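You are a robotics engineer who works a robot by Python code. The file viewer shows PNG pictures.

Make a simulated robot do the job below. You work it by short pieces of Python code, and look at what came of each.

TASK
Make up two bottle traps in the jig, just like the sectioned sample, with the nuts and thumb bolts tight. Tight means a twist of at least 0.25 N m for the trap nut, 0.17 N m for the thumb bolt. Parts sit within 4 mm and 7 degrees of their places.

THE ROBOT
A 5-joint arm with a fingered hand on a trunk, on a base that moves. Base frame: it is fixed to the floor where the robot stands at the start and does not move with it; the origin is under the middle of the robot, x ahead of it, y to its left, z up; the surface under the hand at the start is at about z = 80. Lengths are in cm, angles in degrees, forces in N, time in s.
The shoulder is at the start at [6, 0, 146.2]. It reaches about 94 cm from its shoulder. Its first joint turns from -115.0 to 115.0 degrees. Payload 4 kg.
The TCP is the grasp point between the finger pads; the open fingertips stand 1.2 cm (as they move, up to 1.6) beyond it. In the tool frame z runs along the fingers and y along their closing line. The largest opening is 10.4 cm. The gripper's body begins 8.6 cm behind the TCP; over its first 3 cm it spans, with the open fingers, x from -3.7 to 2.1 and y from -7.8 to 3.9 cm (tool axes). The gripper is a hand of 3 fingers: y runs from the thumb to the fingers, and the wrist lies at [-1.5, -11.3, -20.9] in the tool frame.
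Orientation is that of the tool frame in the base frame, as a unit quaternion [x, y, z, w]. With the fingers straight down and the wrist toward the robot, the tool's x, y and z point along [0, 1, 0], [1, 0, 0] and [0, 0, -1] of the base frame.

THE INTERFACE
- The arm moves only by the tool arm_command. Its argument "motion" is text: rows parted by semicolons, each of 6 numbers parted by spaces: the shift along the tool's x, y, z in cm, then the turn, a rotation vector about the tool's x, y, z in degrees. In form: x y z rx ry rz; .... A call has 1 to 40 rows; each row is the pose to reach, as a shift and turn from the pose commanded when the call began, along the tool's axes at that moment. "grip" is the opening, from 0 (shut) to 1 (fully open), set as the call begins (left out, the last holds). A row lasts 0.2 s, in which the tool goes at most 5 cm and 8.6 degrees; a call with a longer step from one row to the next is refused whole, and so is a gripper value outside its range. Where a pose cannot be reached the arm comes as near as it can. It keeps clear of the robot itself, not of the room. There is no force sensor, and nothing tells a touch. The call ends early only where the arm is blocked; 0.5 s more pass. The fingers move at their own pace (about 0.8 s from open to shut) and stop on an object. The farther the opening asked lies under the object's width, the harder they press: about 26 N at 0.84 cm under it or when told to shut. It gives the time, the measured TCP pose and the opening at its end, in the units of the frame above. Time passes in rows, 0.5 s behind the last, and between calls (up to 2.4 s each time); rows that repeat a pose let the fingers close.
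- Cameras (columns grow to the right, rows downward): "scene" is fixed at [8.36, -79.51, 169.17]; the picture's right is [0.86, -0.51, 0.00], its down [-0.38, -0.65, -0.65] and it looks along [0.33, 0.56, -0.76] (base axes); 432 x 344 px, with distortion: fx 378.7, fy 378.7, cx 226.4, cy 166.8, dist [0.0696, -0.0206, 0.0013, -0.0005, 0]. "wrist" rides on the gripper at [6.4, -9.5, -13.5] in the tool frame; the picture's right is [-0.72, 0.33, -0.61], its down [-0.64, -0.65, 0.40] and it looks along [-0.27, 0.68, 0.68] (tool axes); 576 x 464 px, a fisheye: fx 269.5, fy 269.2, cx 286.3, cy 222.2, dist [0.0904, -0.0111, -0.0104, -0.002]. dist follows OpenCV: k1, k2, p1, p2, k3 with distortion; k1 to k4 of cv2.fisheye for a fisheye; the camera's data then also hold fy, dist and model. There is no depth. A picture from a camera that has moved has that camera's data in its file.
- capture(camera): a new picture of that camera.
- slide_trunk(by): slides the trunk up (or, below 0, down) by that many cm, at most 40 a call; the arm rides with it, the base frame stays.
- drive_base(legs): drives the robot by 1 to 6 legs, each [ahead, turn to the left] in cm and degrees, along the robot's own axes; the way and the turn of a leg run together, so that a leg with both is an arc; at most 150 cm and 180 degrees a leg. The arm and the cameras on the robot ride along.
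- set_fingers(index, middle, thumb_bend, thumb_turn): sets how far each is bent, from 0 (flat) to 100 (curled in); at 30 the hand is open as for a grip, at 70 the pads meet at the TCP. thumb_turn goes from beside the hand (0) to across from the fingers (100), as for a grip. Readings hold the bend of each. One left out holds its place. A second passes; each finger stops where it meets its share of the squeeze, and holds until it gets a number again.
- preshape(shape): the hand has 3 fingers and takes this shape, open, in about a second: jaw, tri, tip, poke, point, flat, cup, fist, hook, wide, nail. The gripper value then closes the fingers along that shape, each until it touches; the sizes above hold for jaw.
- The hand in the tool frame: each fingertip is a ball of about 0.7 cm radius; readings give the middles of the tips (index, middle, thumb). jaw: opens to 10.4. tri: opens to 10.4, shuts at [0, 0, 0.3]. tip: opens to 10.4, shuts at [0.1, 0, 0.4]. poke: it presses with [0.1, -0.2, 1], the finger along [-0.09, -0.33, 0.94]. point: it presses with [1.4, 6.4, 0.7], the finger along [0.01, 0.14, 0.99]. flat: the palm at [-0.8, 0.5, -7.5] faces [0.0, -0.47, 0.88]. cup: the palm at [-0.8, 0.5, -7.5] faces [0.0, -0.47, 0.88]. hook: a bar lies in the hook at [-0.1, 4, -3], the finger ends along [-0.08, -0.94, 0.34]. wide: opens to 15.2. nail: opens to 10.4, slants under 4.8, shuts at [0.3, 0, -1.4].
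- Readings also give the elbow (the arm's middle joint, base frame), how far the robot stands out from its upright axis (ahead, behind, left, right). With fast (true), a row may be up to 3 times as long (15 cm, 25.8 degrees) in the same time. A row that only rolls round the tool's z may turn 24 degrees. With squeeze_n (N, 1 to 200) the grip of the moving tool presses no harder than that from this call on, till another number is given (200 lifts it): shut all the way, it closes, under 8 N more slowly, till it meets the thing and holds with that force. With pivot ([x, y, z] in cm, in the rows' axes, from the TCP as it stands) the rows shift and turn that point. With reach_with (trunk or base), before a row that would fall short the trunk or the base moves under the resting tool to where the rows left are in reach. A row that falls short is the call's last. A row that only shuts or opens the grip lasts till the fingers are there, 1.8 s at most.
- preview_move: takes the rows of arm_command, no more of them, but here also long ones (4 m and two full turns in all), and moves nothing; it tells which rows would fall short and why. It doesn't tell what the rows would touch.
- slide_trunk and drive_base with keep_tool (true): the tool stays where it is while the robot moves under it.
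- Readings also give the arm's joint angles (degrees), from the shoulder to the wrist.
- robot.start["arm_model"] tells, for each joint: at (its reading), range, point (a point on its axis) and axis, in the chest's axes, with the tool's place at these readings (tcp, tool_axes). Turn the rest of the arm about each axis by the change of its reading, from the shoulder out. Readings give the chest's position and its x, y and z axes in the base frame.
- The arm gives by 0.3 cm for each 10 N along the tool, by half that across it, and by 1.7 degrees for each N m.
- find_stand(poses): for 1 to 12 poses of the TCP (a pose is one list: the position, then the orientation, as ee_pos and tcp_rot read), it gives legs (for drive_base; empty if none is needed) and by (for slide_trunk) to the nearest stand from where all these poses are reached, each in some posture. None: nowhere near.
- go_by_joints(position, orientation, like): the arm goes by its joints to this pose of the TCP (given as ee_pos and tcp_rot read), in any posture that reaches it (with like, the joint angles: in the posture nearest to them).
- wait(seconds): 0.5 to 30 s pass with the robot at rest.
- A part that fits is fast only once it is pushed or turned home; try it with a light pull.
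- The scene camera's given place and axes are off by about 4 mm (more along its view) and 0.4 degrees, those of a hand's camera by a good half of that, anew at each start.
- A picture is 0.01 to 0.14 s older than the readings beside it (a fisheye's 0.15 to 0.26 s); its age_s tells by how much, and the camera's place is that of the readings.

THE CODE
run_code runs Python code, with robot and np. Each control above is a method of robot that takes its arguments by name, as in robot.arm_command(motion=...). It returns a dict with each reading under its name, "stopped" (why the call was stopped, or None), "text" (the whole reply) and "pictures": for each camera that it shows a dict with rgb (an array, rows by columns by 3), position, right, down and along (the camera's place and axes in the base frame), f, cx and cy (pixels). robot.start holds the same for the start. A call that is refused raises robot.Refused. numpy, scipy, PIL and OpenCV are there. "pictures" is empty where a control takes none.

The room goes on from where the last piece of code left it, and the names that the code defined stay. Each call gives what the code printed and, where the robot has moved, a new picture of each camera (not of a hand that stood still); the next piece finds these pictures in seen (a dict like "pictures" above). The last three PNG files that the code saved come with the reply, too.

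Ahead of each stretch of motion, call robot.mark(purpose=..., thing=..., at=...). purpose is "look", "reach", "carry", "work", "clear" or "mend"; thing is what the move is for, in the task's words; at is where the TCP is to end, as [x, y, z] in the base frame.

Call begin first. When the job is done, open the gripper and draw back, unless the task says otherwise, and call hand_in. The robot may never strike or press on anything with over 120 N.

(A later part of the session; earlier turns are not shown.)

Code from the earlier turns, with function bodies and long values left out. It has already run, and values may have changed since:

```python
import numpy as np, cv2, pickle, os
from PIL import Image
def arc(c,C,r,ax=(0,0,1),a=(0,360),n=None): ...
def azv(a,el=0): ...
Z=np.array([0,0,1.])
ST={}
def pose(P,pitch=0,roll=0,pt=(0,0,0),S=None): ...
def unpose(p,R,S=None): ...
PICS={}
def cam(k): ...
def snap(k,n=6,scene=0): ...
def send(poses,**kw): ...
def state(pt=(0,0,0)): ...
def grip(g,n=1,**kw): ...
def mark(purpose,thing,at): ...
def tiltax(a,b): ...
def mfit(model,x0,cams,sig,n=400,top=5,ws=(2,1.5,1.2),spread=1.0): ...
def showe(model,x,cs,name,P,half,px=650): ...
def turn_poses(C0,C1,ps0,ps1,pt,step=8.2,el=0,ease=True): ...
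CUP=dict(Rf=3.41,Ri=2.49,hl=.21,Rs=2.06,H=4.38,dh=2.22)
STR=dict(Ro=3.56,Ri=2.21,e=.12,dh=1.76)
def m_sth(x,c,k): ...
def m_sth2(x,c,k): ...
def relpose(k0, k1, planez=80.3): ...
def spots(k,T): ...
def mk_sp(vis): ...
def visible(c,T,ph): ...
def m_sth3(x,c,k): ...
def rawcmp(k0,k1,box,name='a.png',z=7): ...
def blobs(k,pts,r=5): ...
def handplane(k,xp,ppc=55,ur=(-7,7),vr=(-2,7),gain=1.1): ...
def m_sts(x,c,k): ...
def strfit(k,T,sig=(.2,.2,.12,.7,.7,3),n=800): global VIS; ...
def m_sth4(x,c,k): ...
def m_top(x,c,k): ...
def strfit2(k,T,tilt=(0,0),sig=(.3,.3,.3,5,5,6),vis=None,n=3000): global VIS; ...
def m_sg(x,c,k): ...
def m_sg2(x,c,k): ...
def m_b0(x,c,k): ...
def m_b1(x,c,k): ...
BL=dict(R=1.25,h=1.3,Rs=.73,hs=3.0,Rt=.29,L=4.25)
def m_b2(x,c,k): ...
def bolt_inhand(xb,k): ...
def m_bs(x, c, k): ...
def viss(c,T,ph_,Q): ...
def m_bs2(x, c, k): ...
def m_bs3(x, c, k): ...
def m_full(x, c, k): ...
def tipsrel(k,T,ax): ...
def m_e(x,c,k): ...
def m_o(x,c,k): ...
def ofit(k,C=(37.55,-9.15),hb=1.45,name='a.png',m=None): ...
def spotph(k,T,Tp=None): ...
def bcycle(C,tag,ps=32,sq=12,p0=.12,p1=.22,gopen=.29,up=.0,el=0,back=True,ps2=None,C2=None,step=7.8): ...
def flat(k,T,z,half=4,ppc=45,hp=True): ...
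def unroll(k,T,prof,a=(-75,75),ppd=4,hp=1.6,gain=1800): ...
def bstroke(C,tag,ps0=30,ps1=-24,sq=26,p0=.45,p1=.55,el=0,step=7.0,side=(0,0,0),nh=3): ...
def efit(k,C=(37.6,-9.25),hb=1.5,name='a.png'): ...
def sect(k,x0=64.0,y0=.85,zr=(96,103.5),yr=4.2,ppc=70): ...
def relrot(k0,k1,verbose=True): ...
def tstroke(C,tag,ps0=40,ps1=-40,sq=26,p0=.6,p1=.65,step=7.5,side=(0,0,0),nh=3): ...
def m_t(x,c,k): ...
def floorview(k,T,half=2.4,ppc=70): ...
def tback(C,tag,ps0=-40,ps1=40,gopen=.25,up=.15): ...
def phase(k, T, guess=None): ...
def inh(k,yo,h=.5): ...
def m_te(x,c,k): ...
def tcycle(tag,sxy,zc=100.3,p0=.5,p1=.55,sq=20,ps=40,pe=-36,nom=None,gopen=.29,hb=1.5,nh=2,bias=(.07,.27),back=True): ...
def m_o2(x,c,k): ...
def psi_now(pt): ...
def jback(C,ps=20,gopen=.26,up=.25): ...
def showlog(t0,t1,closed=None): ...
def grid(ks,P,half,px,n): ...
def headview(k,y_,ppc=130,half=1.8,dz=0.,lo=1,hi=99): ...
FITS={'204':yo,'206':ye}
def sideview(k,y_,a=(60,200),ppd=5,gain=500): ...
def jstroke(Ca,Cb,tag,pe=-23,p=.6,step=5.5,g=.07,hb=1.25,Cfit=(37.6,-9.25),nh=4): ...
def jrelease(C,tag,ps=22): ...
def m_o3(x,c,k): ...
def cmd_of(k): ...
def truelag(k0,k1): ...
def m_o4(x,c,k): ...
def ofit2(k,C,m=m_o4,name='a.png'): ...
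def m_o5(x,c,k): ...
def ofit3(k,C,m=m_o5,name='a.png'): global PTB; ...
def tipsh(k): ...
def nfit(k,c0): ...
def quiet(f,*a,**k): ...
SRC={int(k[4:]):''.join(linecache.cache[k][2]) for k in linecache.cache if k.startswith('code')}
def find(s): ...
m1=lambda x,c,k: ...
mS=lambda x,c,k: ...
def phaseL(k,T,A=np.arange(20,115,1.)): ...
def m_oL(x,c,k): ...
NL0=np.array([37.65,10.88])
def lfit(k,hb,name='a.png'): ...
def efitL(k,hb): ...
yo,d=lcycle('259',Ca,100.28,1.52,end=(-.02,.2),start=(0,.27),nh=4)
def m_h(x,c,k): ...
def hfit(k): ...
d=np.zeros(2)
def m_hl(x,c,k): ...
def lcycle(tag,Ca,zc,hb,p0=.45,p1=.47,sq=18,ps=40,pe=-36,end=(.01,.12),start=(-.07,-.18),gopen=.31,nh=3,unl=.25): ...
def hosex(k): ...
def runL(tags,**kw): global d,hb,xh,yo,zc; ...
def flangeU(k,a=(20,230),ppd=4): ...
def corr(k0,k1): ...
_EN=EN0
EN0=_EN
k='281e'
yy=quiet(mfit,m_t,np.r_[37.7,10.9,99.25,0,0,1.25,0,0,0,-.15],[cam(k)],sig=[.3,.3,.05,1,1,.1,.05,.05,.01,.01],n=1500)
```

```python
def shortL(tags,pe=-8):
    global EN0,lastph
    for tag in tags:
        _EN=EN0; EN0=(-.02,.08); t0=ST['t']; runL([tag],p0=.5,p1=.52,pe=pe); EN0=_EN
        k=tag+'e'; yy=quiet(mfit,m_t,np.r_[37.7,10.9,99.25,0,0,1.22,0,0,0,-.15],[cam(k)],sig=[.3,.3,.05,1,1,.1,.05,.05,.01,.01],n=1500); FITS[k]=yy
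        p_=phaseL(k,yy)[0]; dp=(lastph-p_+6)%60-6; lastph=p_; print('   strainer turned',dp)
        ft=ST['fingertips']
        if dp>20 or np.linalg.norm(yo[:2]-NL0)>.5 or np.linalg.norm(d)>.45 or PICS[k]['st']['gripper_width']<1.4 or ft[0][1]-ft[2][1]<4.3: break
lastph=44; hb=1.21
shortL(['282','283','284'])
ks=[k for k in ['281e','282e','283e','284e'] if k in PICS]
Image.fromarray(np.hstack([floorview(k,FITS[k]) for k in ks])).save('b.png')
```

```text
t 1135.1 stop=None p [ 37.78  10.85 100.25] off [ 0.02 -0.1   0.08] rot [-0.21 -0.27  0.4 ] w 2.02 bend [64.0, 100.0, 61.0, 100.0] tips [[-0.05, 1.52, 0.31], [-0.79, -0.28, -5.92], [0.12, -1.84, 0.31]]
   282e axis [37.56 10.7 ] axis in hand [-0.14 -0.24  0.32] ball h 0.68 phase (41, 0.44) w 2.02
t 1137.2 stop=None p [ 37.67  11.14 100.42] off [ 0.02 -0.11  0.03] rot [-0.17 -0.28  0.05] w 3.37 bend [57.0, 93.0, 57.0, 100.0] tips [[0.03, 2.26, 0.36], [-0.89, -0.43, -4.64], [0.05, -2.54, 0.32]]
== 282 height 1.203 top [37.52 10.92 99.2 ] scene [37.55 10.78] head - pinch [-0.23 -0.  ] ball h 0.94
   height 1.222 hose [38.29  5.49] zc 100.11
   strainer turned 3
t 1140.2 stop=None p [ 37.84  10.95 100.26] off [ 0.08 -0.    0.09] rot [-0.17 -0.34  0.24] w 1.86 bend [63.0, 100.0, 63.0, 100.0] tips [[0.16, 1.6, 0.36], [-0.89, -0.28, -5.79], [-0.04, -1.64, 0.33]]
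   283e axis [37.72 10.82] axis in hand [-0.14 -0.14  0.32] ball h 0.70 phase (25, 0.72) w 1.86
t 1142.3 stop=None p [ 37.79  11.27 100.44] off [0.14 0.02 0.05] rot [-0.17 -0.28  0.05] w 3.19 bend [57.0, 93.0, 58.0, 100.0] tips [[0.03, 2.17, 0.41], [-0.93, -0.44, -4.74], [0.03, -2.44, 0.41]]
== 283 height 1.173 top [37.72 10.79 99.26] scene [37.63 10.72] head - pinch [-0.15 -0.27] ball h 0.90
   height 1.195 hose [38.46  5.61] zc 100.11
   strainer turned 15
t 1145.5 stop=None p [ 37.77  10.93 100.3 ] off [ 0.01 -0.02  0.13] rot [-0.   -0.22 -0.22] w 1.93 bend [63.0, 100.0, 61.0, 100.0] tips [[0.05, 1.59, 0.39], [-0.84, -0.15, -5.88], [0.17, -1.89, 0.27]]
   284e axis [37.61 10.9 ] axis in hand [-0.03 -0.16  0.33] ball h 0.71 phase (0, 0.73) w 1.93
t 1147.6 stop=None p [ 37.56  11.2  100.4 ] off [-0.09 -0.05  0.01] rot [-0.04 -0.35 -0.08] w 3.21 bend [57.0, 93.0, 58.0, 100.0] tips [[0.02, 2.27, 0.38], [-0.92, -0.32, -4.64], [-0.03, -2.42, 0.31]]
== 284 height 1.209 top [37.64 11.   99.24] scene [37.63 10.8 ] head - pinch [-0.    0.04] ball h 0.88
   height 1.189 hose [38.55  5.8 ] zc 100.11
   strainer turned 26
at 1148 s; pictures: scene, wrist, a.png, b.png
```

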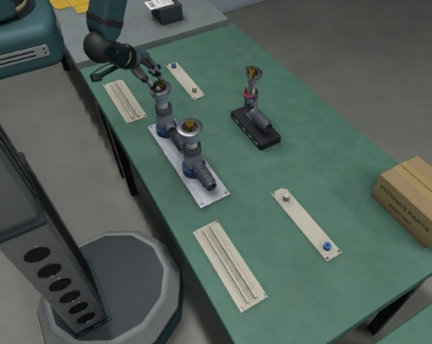

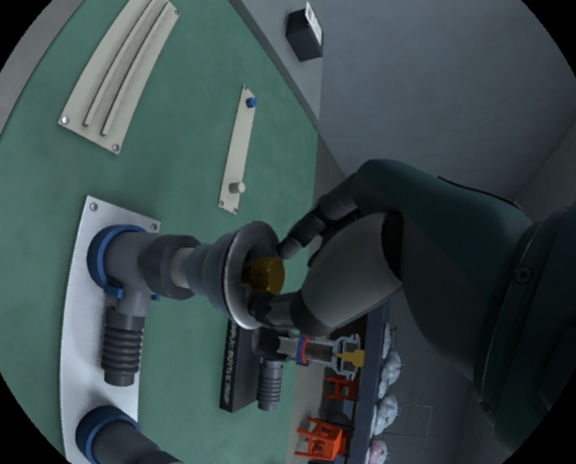

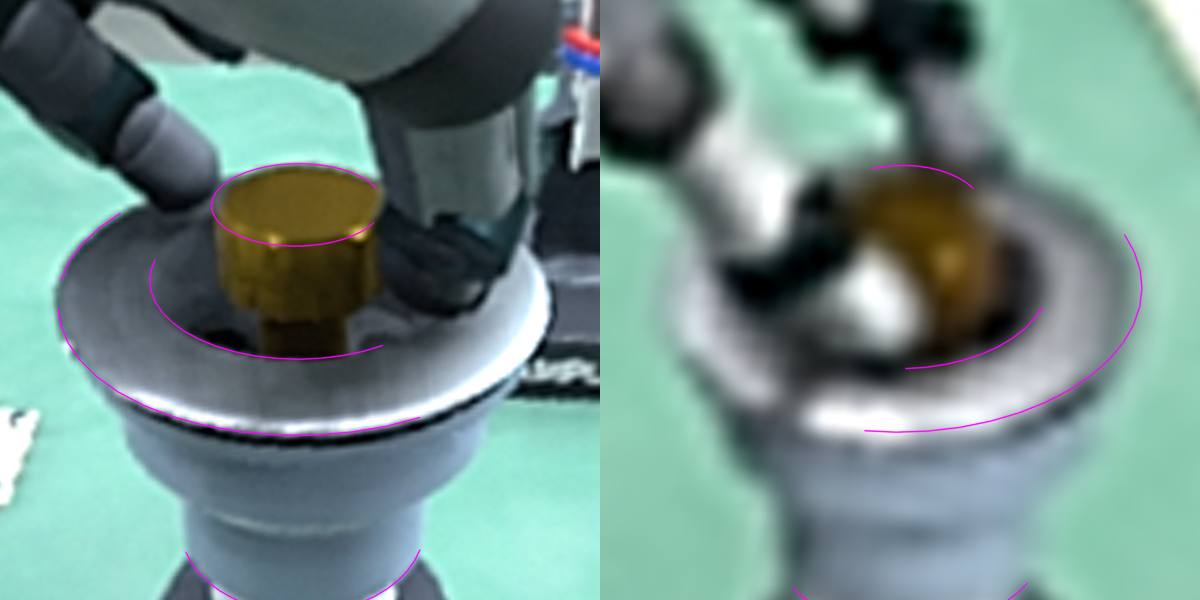

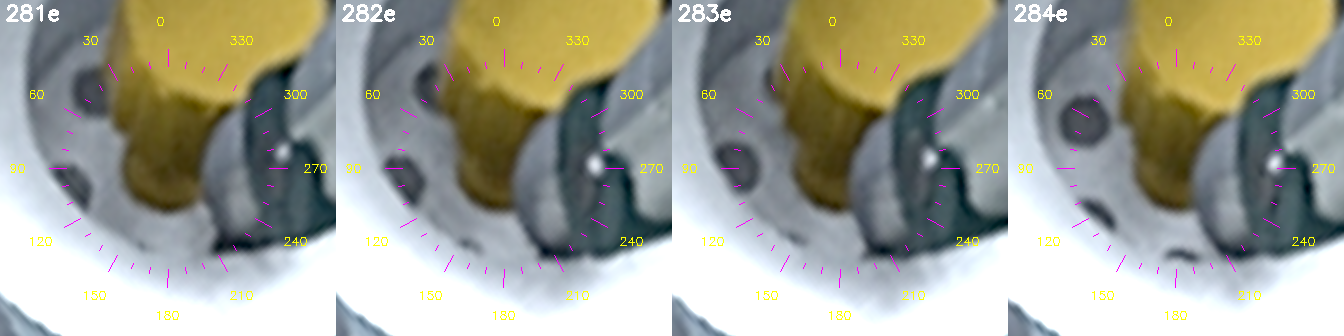

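```python
PTW=np.array([-0.04,0.17,0.36]); S0=state(PTW)
mark('work','thumb bolt',[37.7,11.0,101.5])
U=np.array([37.80,11.10,101.5])
P=[pose(S0[:3]+.6*Z,*S0[3:],PTW),pose(S0[:3]+1.3*Z,*S0[3:],PTW)]+turn_poses(np.r_[S0[:2],101.6],U,40,10,PTW,step=8,el=-3)
r=send(P)
r=grip(.085,n=3,squeeze_n=40)
def m_o6(x,c,k):
    T=np.array(x[:3]); ax=tiltax(x[3],x[4]); Tp=T+x[5]*ax+[x[6],x[7],0]; R=BL['R']; D=STR
    if c['model']=='radial':
        o=np.array([x[8],x[9],0]); Tp=Tp+o; T=T+o
        return [arc(c,Tp,R,ax,(-40,60)),arc(c,T-.12*ax,3.56,ax,(-60,100)),arc(c,T,2.18,ax,(-50,80)),arc(c,T-5*ax,CUP['Rs'],ax,(-60,60))]
    return m_o5(x,c,k)
def ofitL(k,C=(37.68,10.92)):
    cs=[cam(k),cam('s'+k)]
    y_=mfit(m_o6,np.r_[C[0],C[1],99.24,0,0,1.2,0,0,0,-.17],cs,sig=[.3,.3,.05,1,1,.04,.03,.03,.1,.1],n=2000,top=8); FITS[k]=y_
    showe(m_o6,y_,cs,'a.png',y_[:3],4.5,px=700); tipsh(k)
    print('==',k,'phase',phaseL(k,y_),'axis',y_[:2].round(2),'scene',(y_[:2]+y_[8:]).round(2)); return y_
snap('285',12,scene=12); y_=ofitL('285')
print(SRC[find("'223'")[0]][:900])
```

```text
t 1149.7 stop=None p [ 37.55  11.09 101.9 ] off [-0.04 -0.    0.06] rot [ 0.28 -0.2   0.02] w 3.21 bend [57.0, 93.0, 58.0, 100.0] tips [[0.02, 2.27, 0.38], [-0.92, -0.32, -4.64], [-0.03, -2.42, 0.31]]
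t 1151.2 stop=None p [ 37.55  11.07 101.9 ] off [-0.04 -0.02  0.06] rot [ 0.12 -0.22  0.17] w 1.04 bend [70.0, 94.0, 66.0, 100.0] tips [[0.21, 0.62, 0.24], [-0.93, -0.42, -4.77], [0.06, -0.94, 0.14]]
fit [37.594, 10.874, 99.256, -1.168, 0.135, 1.2, -0.002, -0.007, -0.041, -0.156] sd [0.03, 0.01, 0.04, 0.24, 0.33, 0.04, 0.03, 0.02, 0.05, 0.06] med px [[0.38, 0.29, 0.34, 0.12, 0.28], [0.63, 0.14, 0.38, 0.29]]
285 [array([0.36, 0.7 , 1.22]), array([ 0.22, -0.86,  1.24])]
== 285 phase (4, 0.78) axis [37.59 10.87] scene [37.55 10.72]
snap('223',16,scene=16)
yo=ofit3('223',(37.6,-9.1))
Image.fromarray(np.vstack([sideview(k,FITS[k]) for k in ('221','223')])).save('b.png')
Image.fromarray(np.hstack([floorview(k,FITS[k][:3],ppc=110) for k in ('221','223')])).save('c.png')
at 1151 s; pictures: scene, wrist, a.png
```

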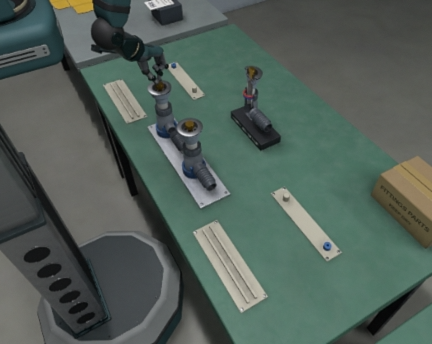

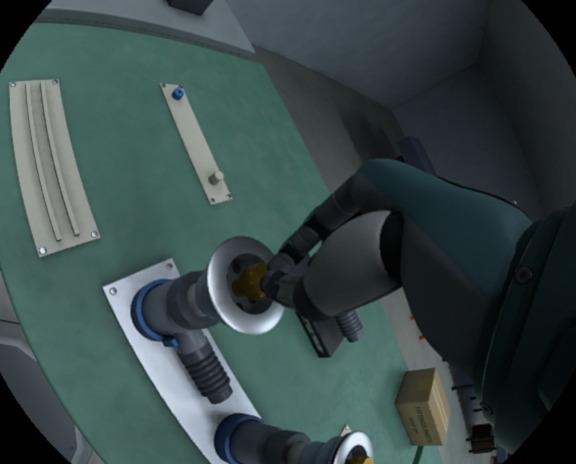

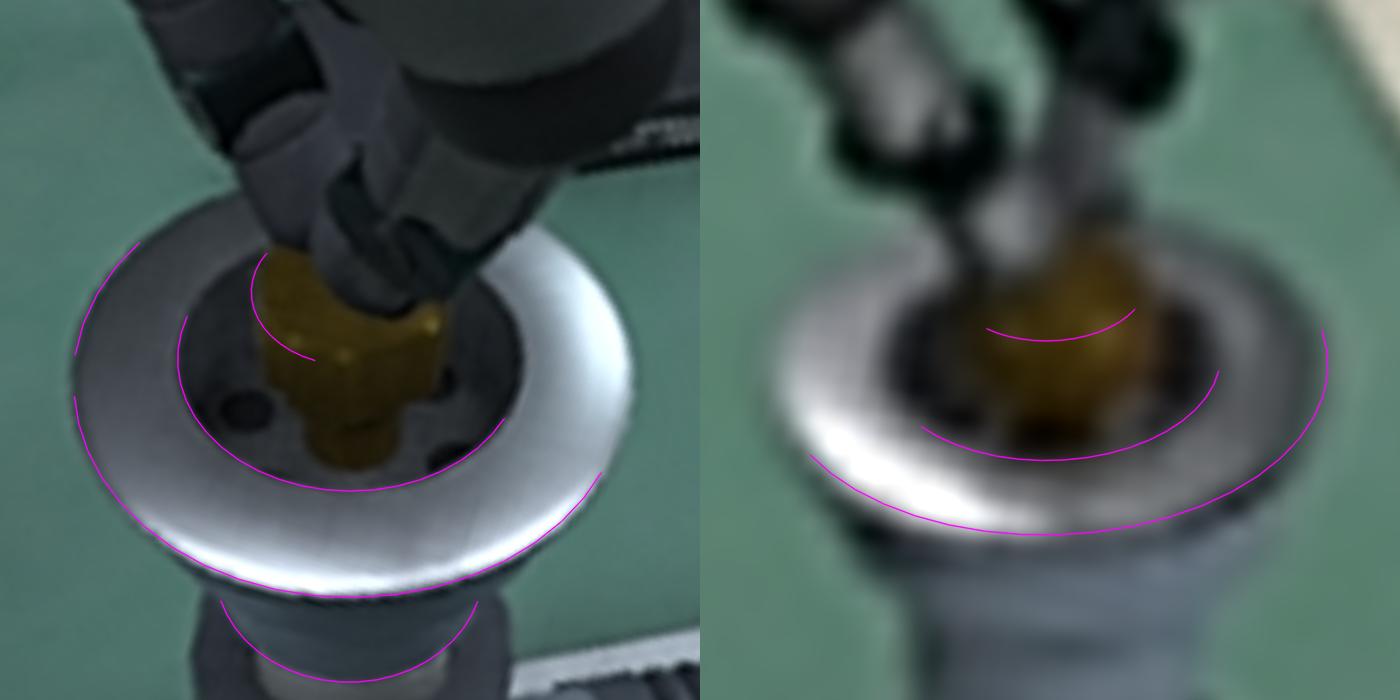

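```python
for i in range(283,296):
    s='\n'.join(l for l in SRC[i].split('\n') if any(w in l for w in ('go(','send(','grip(','preshape','set_fingers')))
    if s: print('---',i); print(s[:500])
r2=robot.capture(camera='wrist'); print({k:r2[k] for k in r2 if k in ('t','fingertips','bend','gripper_width')})
```

```text
--- 283
r=go([(Q1,*S0[3:]),(Q1+1.6*Z,*S0[3:],4)],v=1.5,pt=PTQ,blend=.1)
r=robot.preshape(shape='tip'); report(r)
r=go([(A,*v)],v=3,pt=PTT,grip=.10,hold=3)
--- 284
r=send([pose(A+(A2-A)*u,*v,PTT) for u in (.5,1,1)],grip=.135); showlog(ST['t']-.1,9999)
--- 286
r=send(W+[W[-1]])
--- 287
r=go([(np.r_[S0[:2],101.3],*S0[3:]),(A,*v)],v=4,pt=PTT,grip=.21,blend=.1)
r=send(hold(3),grip=.085); showlog(ST['t']-.1,9999)
--- 289
r=go([(np.r_[Cq[:2],101.2],*v),(Cq,*v,1.8)],v=2,pt=PTT,blend=.1,hold=1)
--- 290
r=send(turn_poses(Cw,Cw,psi_now(PTW),-8,PTW,step=3.5,el=-3)+[]); showlog(ST['t']-.1,9999)
{}
at 1151 s; pictures: none, as the robot has not moved
```

```python
S0=state(PTW); yv=azv(29); xv=azv(119)
Hh=S0[:3]-.26*xv+.08*yv; Hh[2]=101.2
r=send([pose(S0[:3]+(Hh-S0[:3])*u,*S0[3:],PTW) for u in (.4,.8,1,1,1,1)],grip=.09)
snap('286',12,scene=12); y_=ofitL('286')
```

```text
t 1152.5 stop=None p [ 37.77  10.81 101.66] off [-0.02 -0.09  0.12] rot [-0.03 -0.27  0.31] w 0.79 bend [67.0, 93.0, 68.0, 100.0] tips [[0.07, 1.04, 0.44], [-0.93, -0.42, -4.77], [0.09, -1.13, 0.22]]
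fit [37.595, 10.896, 99.253, -1.101, 0.244, 1.224, 0.016, -0.004, 0.006, -0.154] sd [0.03, 0.01, 0.04, 0.22, 0.29, 0.03, 0.03, 0.02, 0.06, 0.06] med px [[0.38, 0.13, 0.25, 0.16, 0.18], [0.48, 0.2, 0.35, 0.2]]
286 [array([-0.16,  1.2 ,  0.8 ]), array([-0.11, -0.98,  0.89])]
== 286 phase (0, 0.67) axis [37.6 10.9] scene [37.6  10.74]
at 1153 s; pictures: scene, wrist, a.png
```

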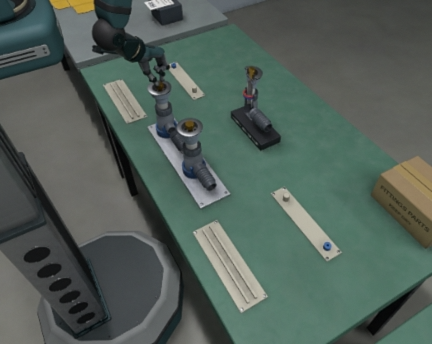

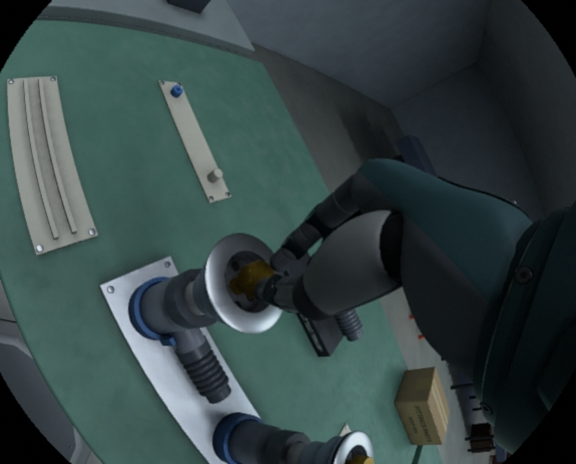

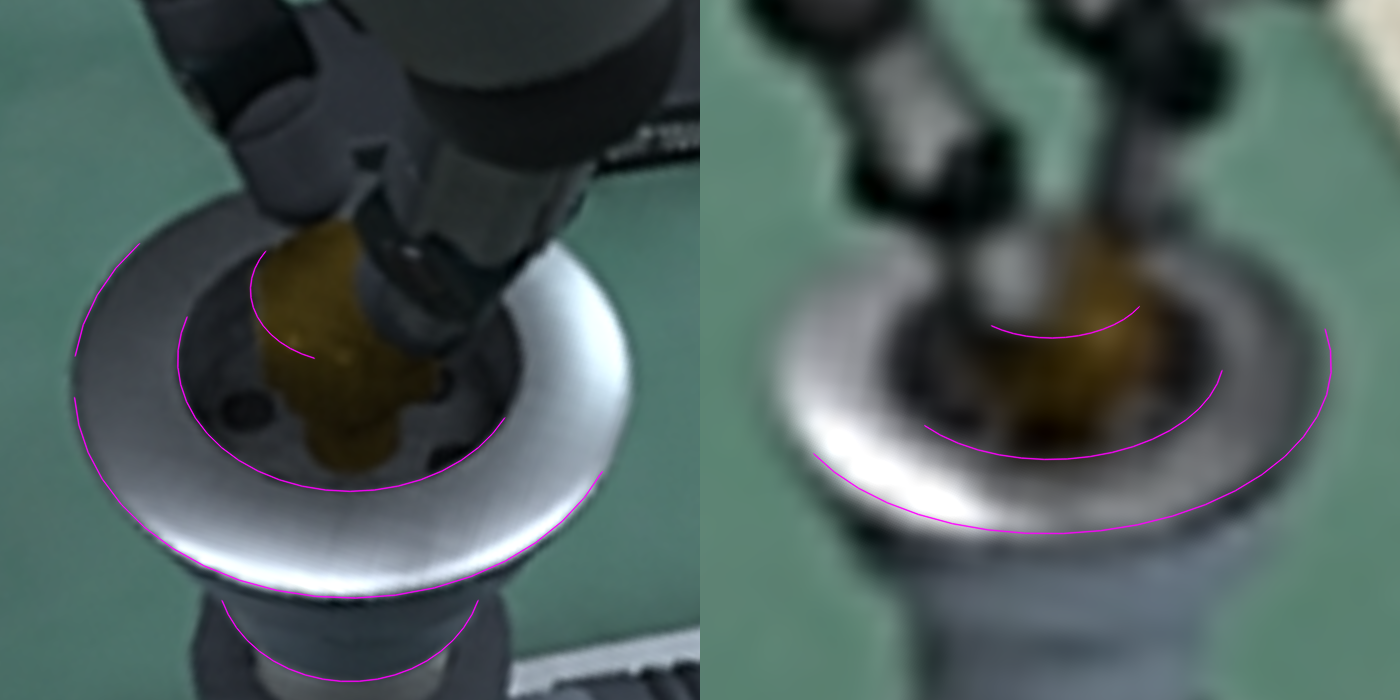

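```python
S0=state(PTW); v=S0[3:]; Cw=S0[:3]-.12*yv+.03*xv; Cw[2]=99.2
mark('work','thumb bolt',Cw)
P=[pose(np.r_[S0[:2]+(Cw[:2]-S0[:2])*f,z],*v,PTW) for f,z in ((0,100.9),(.2,100.5),(.4,100.1),(.65,99.7),(.85,99.4),(1,99.2))]
r=send(P)
snap('287',10,scene=12); y_=ofitL('287')
```

```text
t 1154.2 stop=None p [ 37.63  10.79 101.18] off [-0.04 -0.08  1.64] rot [ 0.01 -1.11  0.03] w 1.28 bend [66.0, 96.0, 65.0, 100.0] tips [[0.16, 1.22, 0.37], [-0.93, -0.3, -5.26], [-0.13, -1.07, 0.12]]
fit [37.729, 10.885, 99.237, -0.755, 0.216, 1.217, 0.006, 0.003, -0.016, -0.165] sd [0.03, 0.01, 0.04, 0.23, 0.26, 0.03, 0.03, 0.02, 0.06, 0.06] med px [[0.12, 0.24, 0.29, 0.21, 0.22], [0.69, 0.24, 0.35, 0.16]]
287 [array([0.06, 1.13, 0.42]), array([-0.2 , -1.18,  0.55])]
== 287 phase (7, 0.72) axis [37.73 10.89] scene [37.71 10.72]
at 1154 s; pictures: scene, wrist, a.png
```

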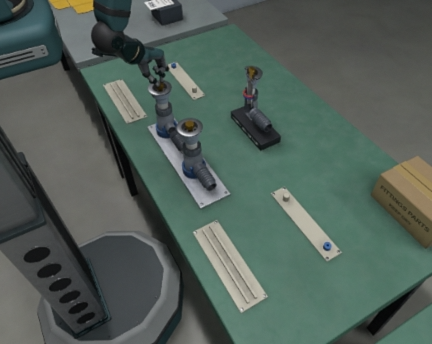

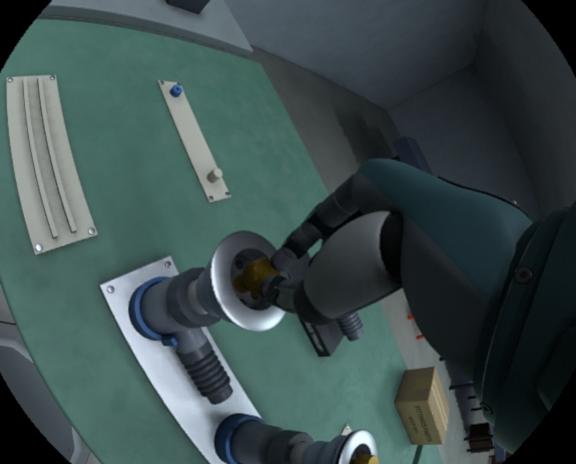

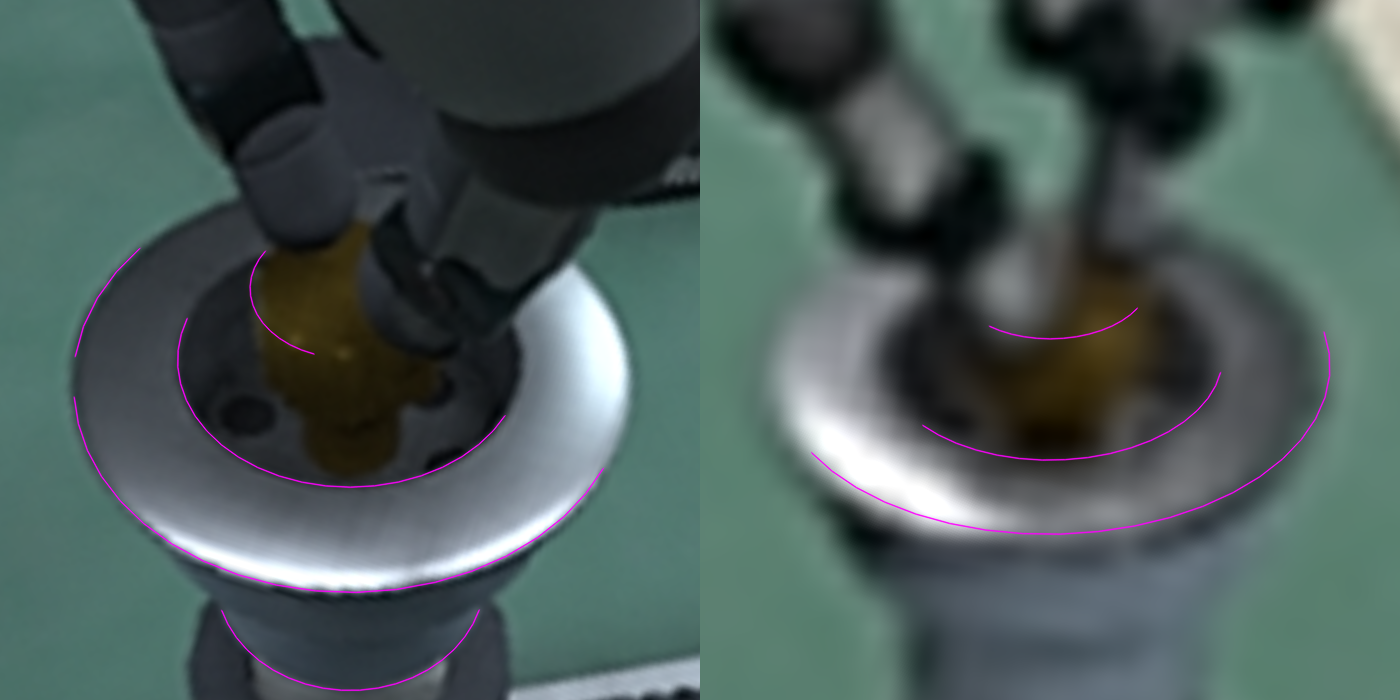

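```python
PTW2=np.array([.05,.12,.36]); C0=state(PTW2)[:3]; C1=C0+[-.03,.03,-.13]
r=send(turn_poses(C0,C1,psi_now(PTW2),-9,PTW2,step=3.5,el=-3))
snap('288',10,scene=12); y_=ofitL('288')
Image.fromarray(np.hstack([floorview(k,FITS[k]) for k in ['285','287','288']])).save('b.png')
```

```text
t 1156.3 stop=None p [ 37.55  10.8  101.25] off [-0.09 -0.06  1.85] rot [ 0.02 -1.01  0.21] w 1.30 bend [66.0, 100.0, 65.0, 100.0] tips [[0.16, 1.22, 0.37], [-0.86, -0.17, -5.88], [-0.25, -0.87, 0.08]]
fit [37.697, 10.813, 99.238, -1.196, -0.198, 1.208, 0.009, -0.013, -0.015, -0.144] sd [0.02, 0.01, 0.04, 0.24, 0.34, 0.03, 0.03, 0.02, 0.06, 0.06] med px [[0.51, 0.17, 0.21, 0.18, 0.18], [0.21, 0.15, 0.33, 0.21]]
288 [array([0.21, 1.12, 0.54]), array([-0.23, -0.98,  0.64])]
== 288 phase (1, 0.79) axis [37.7  10.81] scene [37.68 10.67]
at 1156 s; pictures: scene, wrist, a.png, b.png
```

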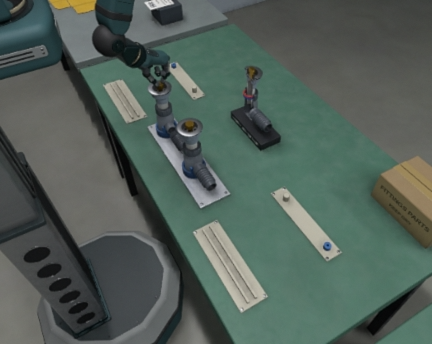

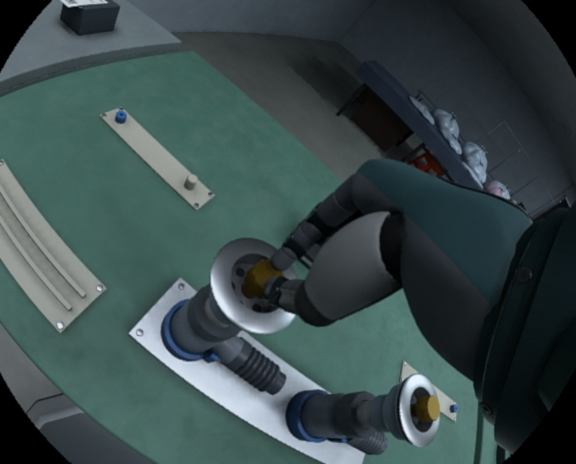

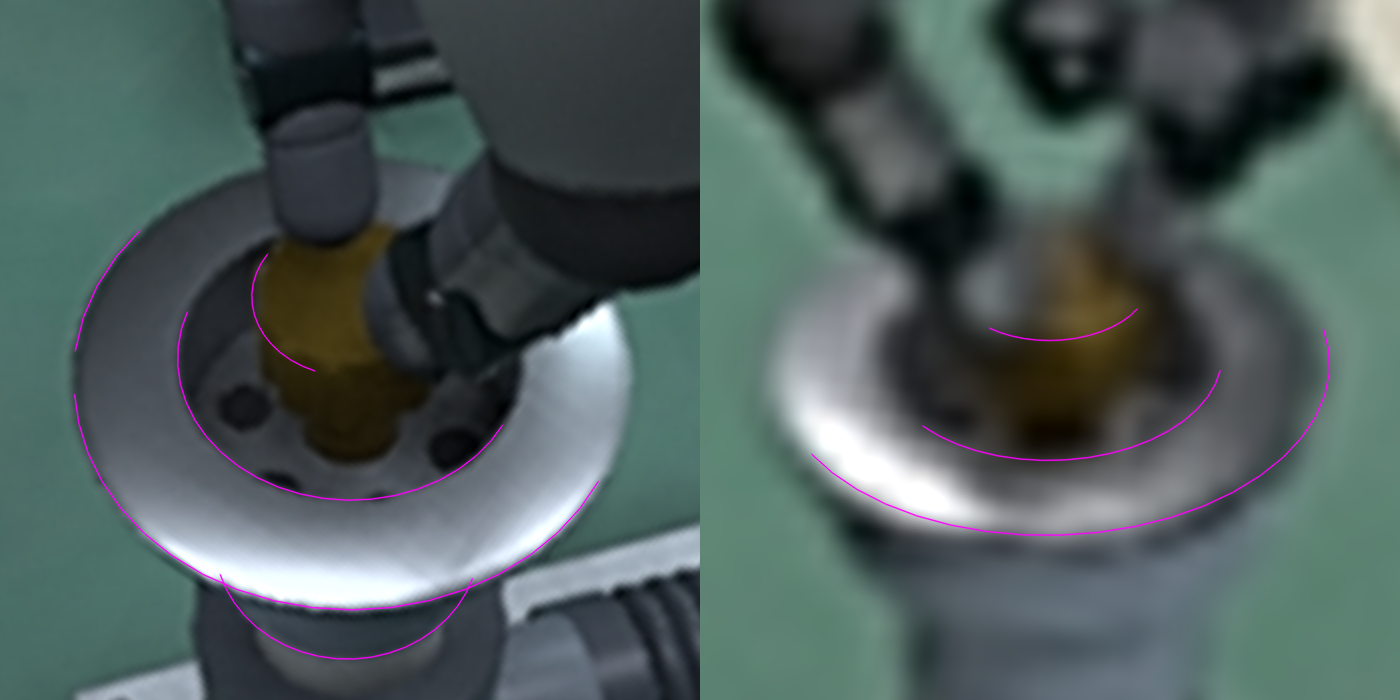

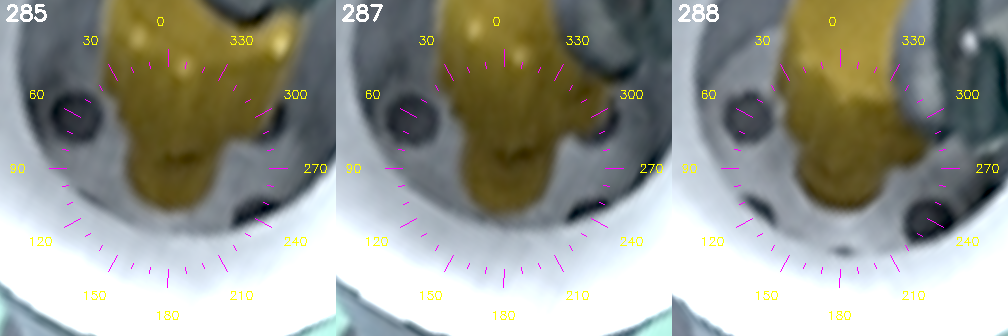

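```python
C0=state(PTW2)[:3]; C1=C0+[-.0,.06,0]
r=send(turn_poses(C0,C1,psi_now(PTW2),-29,PTW2,step=3.5,el=-3))
snap('289',10,scene=12); y_=ofitL('289')
Image.fromarray(np.hstack([floorview(k,FITS[k]) for k in ['287','288','289']])).save('b.png')
```

```text
t 1158.4 stop=None p [ 37.35  10.65 101.22] off [-0.24 -0.22  1.86] rot [-0.15 -0.72  0.35] w 1.36 bend [64.0, 100.0, 65.0, 100.0] tips [[0.1, 1.4, 0.34], [-0.86, -0.17, -5.88], [-0.13, -0.83, 0.06]]
fit [37.645, 11.044, 99.219, -1.025, 0.161, 1.192, -0.004, -0.027, 0.071, -0.172] sd [0.02, 0.01, 0.04, 0.23, 0.35, 0.03, 0.03, 0.02, 0.05, 0.06] med px [[0.31, 0.24, 0.39, 0.13, 0.13], [0.12, 0.09, 0.15, 0.14]]
289 [array([-0.22,  1.23,  0.63]), array([-0.54, -1.  ,  0.65])]
== 289 phase (4, 0.81) axis [37.65 11.04] scene [37.72 10.87]
at 1158 s; pictures: scene, wrist, a.png, b.png
```

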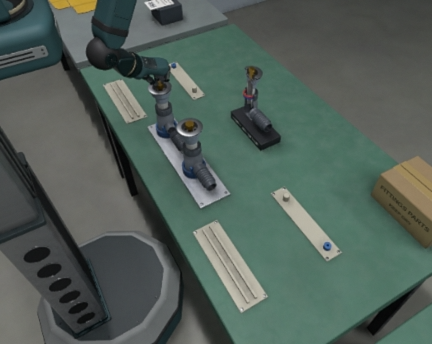

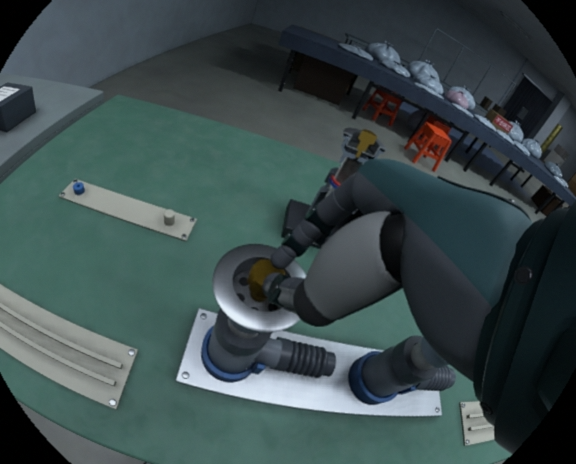

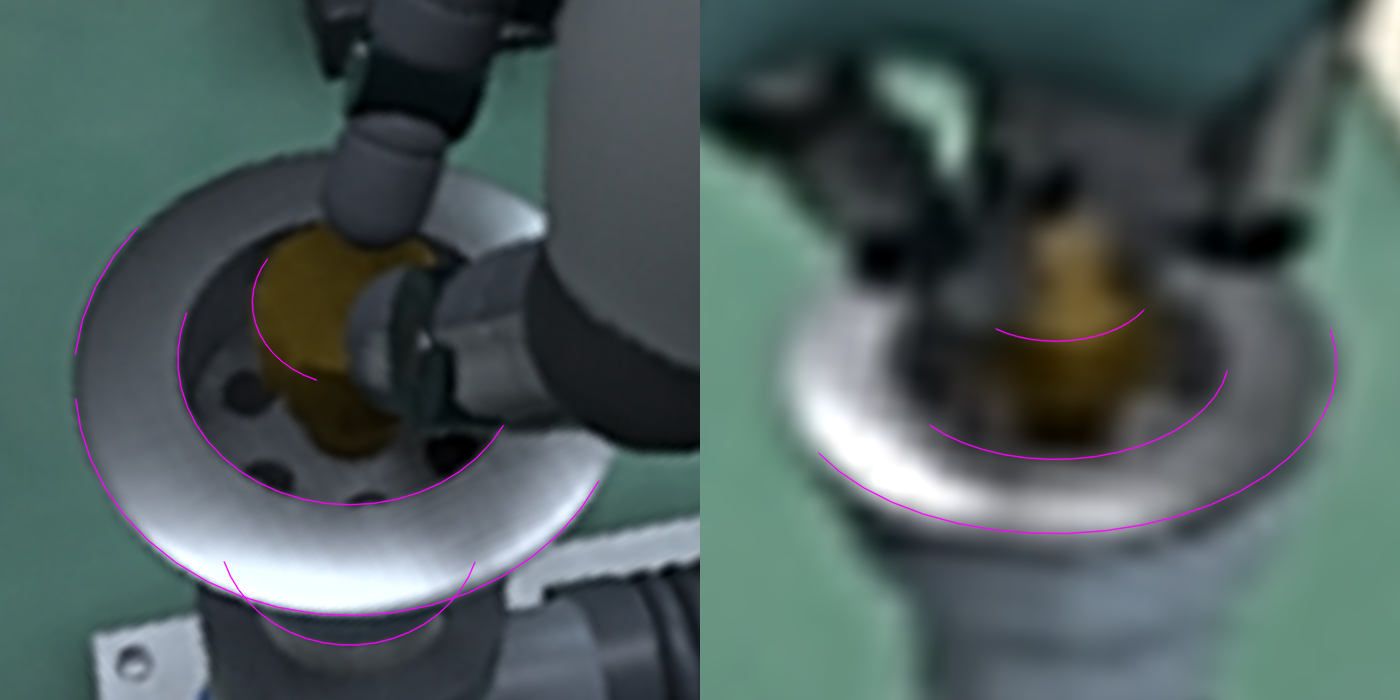

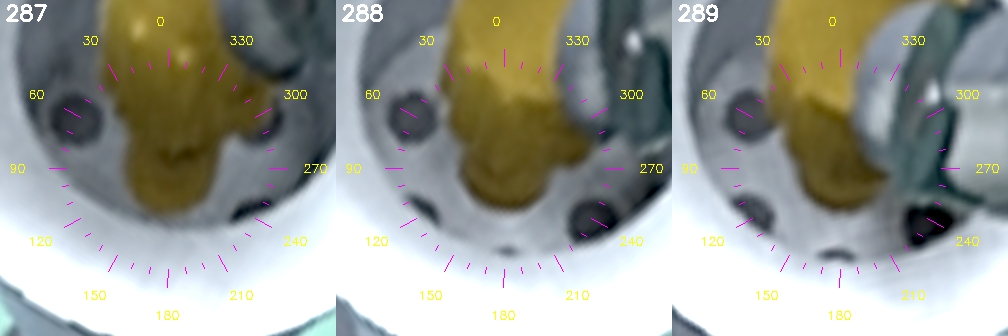

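```python
def wback(tag,Hh,dxy=(0,0)):
    S0=state(PTW); v=S0[3:]; E=S0[:2]+np.array(dxy)
    P=[pose(np.r_[S0[:2]+(E-S0[:2])*f,z],*v,PTW) for f,z in ((.3,99.6),(.7,100.3),(1,101.0),(1,101.45))]
    P+=turn_poses(np.r_[E,101.5],np.r_[Hh[:2],101.35],psi_now(PTW),10,PTW,step=8,el=-3)
    r=send(P+[pose(Hh,*unpose(*P[-1])[1:3],PTW)])
    snap(tag,12,scene=12); return ofitL(tag)
y_=wback('290',Hh,(0,-.08))
Image.fromarray(np.vstack([sideview(k,FITS[k],a=(90,250)) for k in ['286','290']])).save('b.png')
```

```text
t 1161.3 stop=None p [ 37.85  10.83 101.55] off [ 0.06 -0.07  0.01] rot [-0.07 -0.26  0.02] w 0.92 bend [65.0, 93.0, 66.0, 100.0] tips [[0.12, 1.13, 0.39], [-0.88, -0.4, -4.68], [-0.03, -1.22, 0.34]]
fit [37.569, 10.812, 99.224, -1.097, 0.354, 1.199, 0.002, -0.008, 0.024, -0.094] sd [0.02, 0.01, 0.04, 0.23, 0.29, 0.03, 0.03, 0.02, 0.06, 0.06] med px [[0.24, 0.2, 0.17, 0.29, 0.14], [0.26, 0.16, 0.24, 0.36]]
290 [array([-0.06,  1.43,  0.79]), array([-0.2 , -0.92,  0.73])]
== 290 phase (56, 0.68) axis [37.57 10.81] scene [37.59 10.72]
at 1161 s; pictures: scene, wrist, a.png, b.png
```

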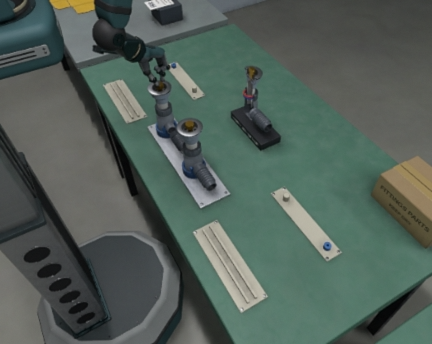

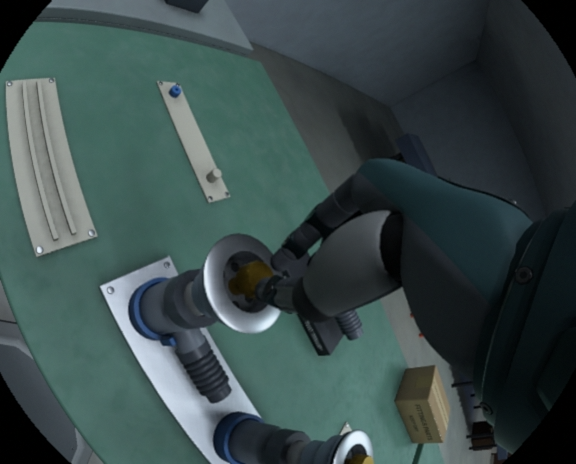

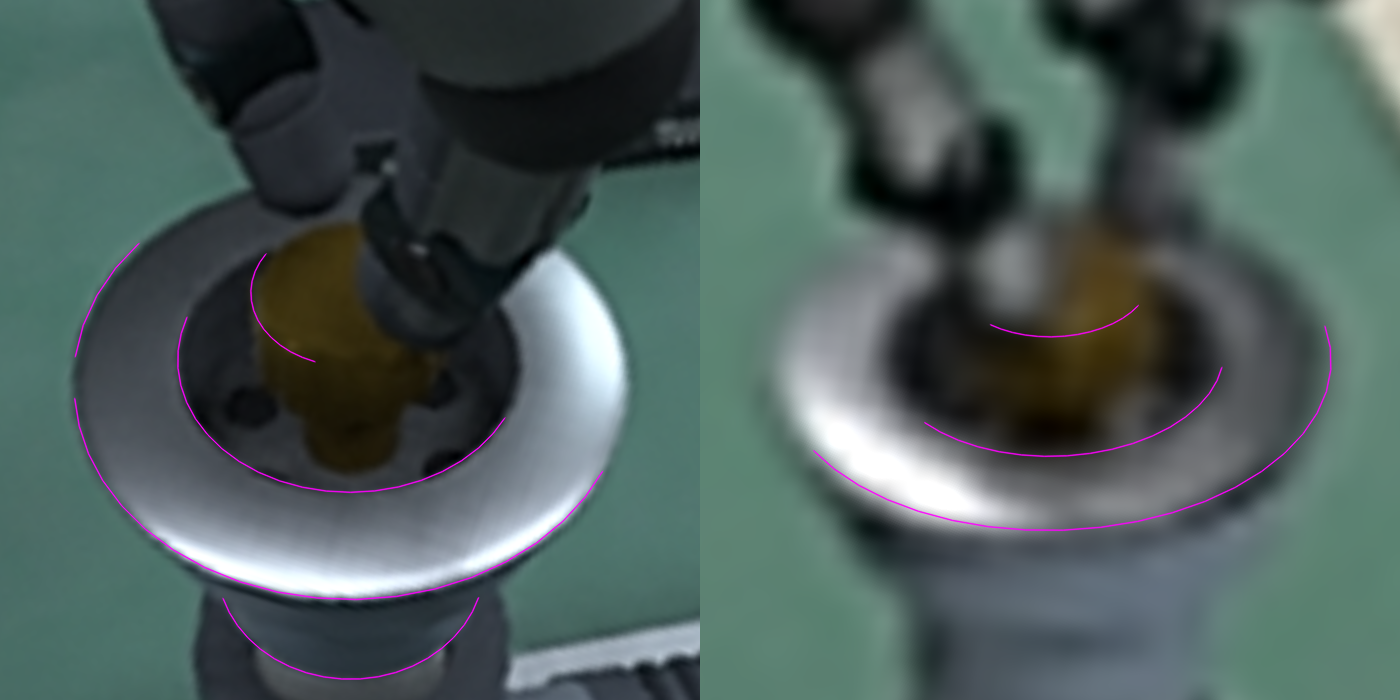

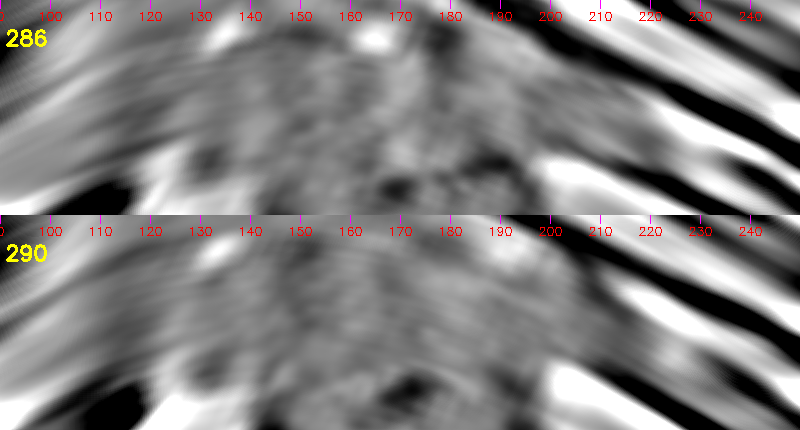

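```python
def wpress(dv,zp=99.1,pe=-9):
    S0=state(PTW); v=S0[3:]; A=S0[:3]+dv; Cw=A-.12*yv+.03*xv; Cw[2]=zp
    P=[pose(A,*v,PTW)]*2+[pose(np.r_[A[:2]+(Cw[:2]-A[:2])*f,z],*v,PTW) for f,z in ((0,100.9),(.2,100.5),(.4,100.1),(.65,99.7),(.85,99.35),(1,zp))]
    C0=P[-1][0]+P[-1][1]@PTW2
    return send(P+turn_poses(C0,C0+[-.03,.03,-.03],10,pe,PTW2,step=3.5,el=-3))
r=wpress(-.19*yv+.06*xv)
snap('291',10,scene=12); y_=ofitL('291')
Image.fromarray(np.hstack([floorview(k,FITS[k]) for k in ['288','290','291']])).save('b.png')
```

```text
t 1165.0 stop=None p [ 37.42  10.76 101.19] off [-0.02 -0.06  1.79] rot [-0.06 -0.77  0.19] w 0.96 bend [65.0, 93.0, 66.0, 100.0] tips [[0.12, 1.13, 0.39], [-0.95, -0.25, -4.74], [-0.21, -1.11, 0.33]]
fit [37.574, 10.986, 99.226, -1.294, 0.2, 1.188, -0.002, -0.007, 0.009, -0.196] sd [0.02, 0.01, 0.04, 0.25, 0.38, 0.03, 0.03, 0.02, 0.06, 0.06] med px [[0.24, 0.2, 0.23, 0.2, 0.32], [0.18, 0.19, 0.17, 0.26]]
291 [array([-0.05,  1.  ,  0.48]), array([-0.38, -1.24,  0.35])]
== 291 phase (56, 0.68) axis [37.57 10.99] scene [37.58 10.79]
at 1165 s; pictures: scene, wrist, a.png, b.png
```

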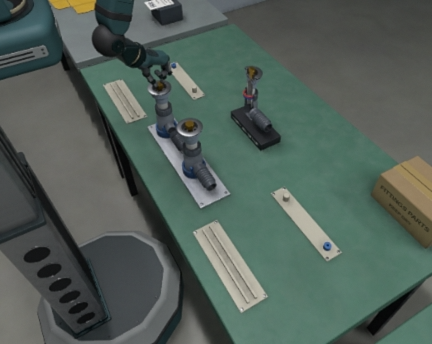

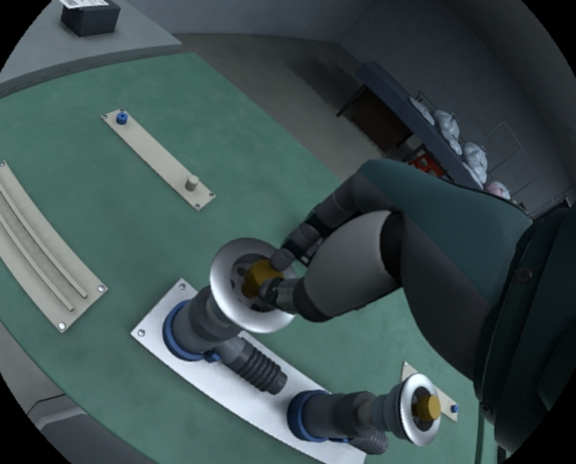

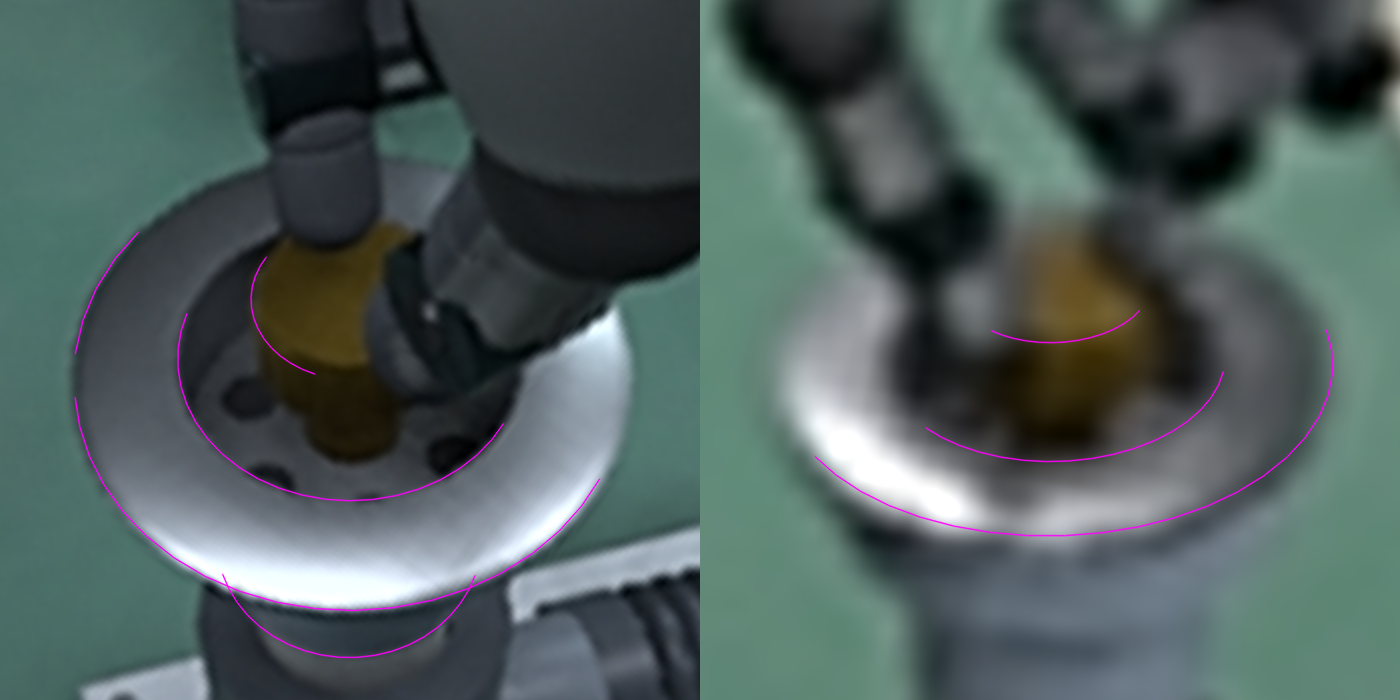

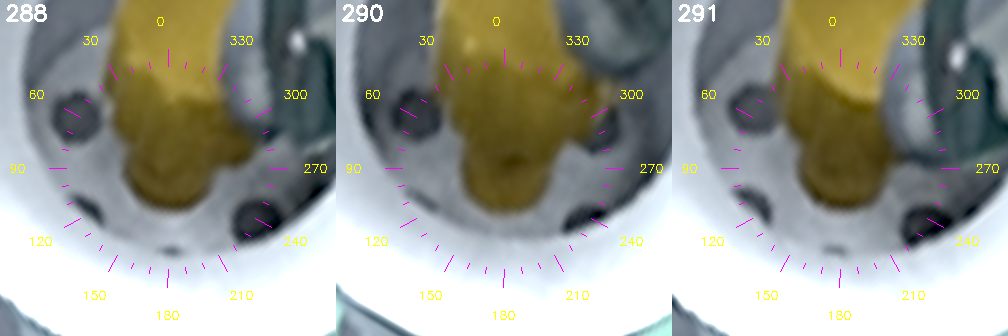

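```python
Hh2=Hh-.07*yv+.25*xv
y_=wback('292',Hh2,(0,0))
Image.fromarray(np.vstack([sideview(k,FITS[k],a=(90,250),gain=700) for k in ['285','286','290','292']])).save('b.png')
```

```text
t 1167.0 stop=None p [ 37.69  11.04 101.78] off [ 0.08 -0.05  0.24] rot [-0.11 -0.06  0.23] w 0.75 bend [65.0, 93.0, 67.0, 100.0] tips [[0.12, 1.1, 0.4], [-0.95, -0.25, -4.74], [0.02, -1.17, 0.37]]
fit [37.542, 10.91, 99.223, -1.026, 0.621, 1.193, -0.004, -0.011, 0.039, -0.17] sd [0.03, 0.01, 0.04, 0.24, 0.32, 0.03, 0.03, 0.02, 0.06, 0.06] med px [[0.44, 0.22, 0.28, 0.17, 0.26], [0.41, 0.18, 0.2, 0.33]]
292 [array([0.1 , 1.32, 1.01]), array([ 0.  , -0.95,  0.93])]
== 292 phase (56, 0.53) axis [37.54 10.91] scene [37.58 10.74]
at 1167 s; pictures: scene, wrist, a.png, b.png
```

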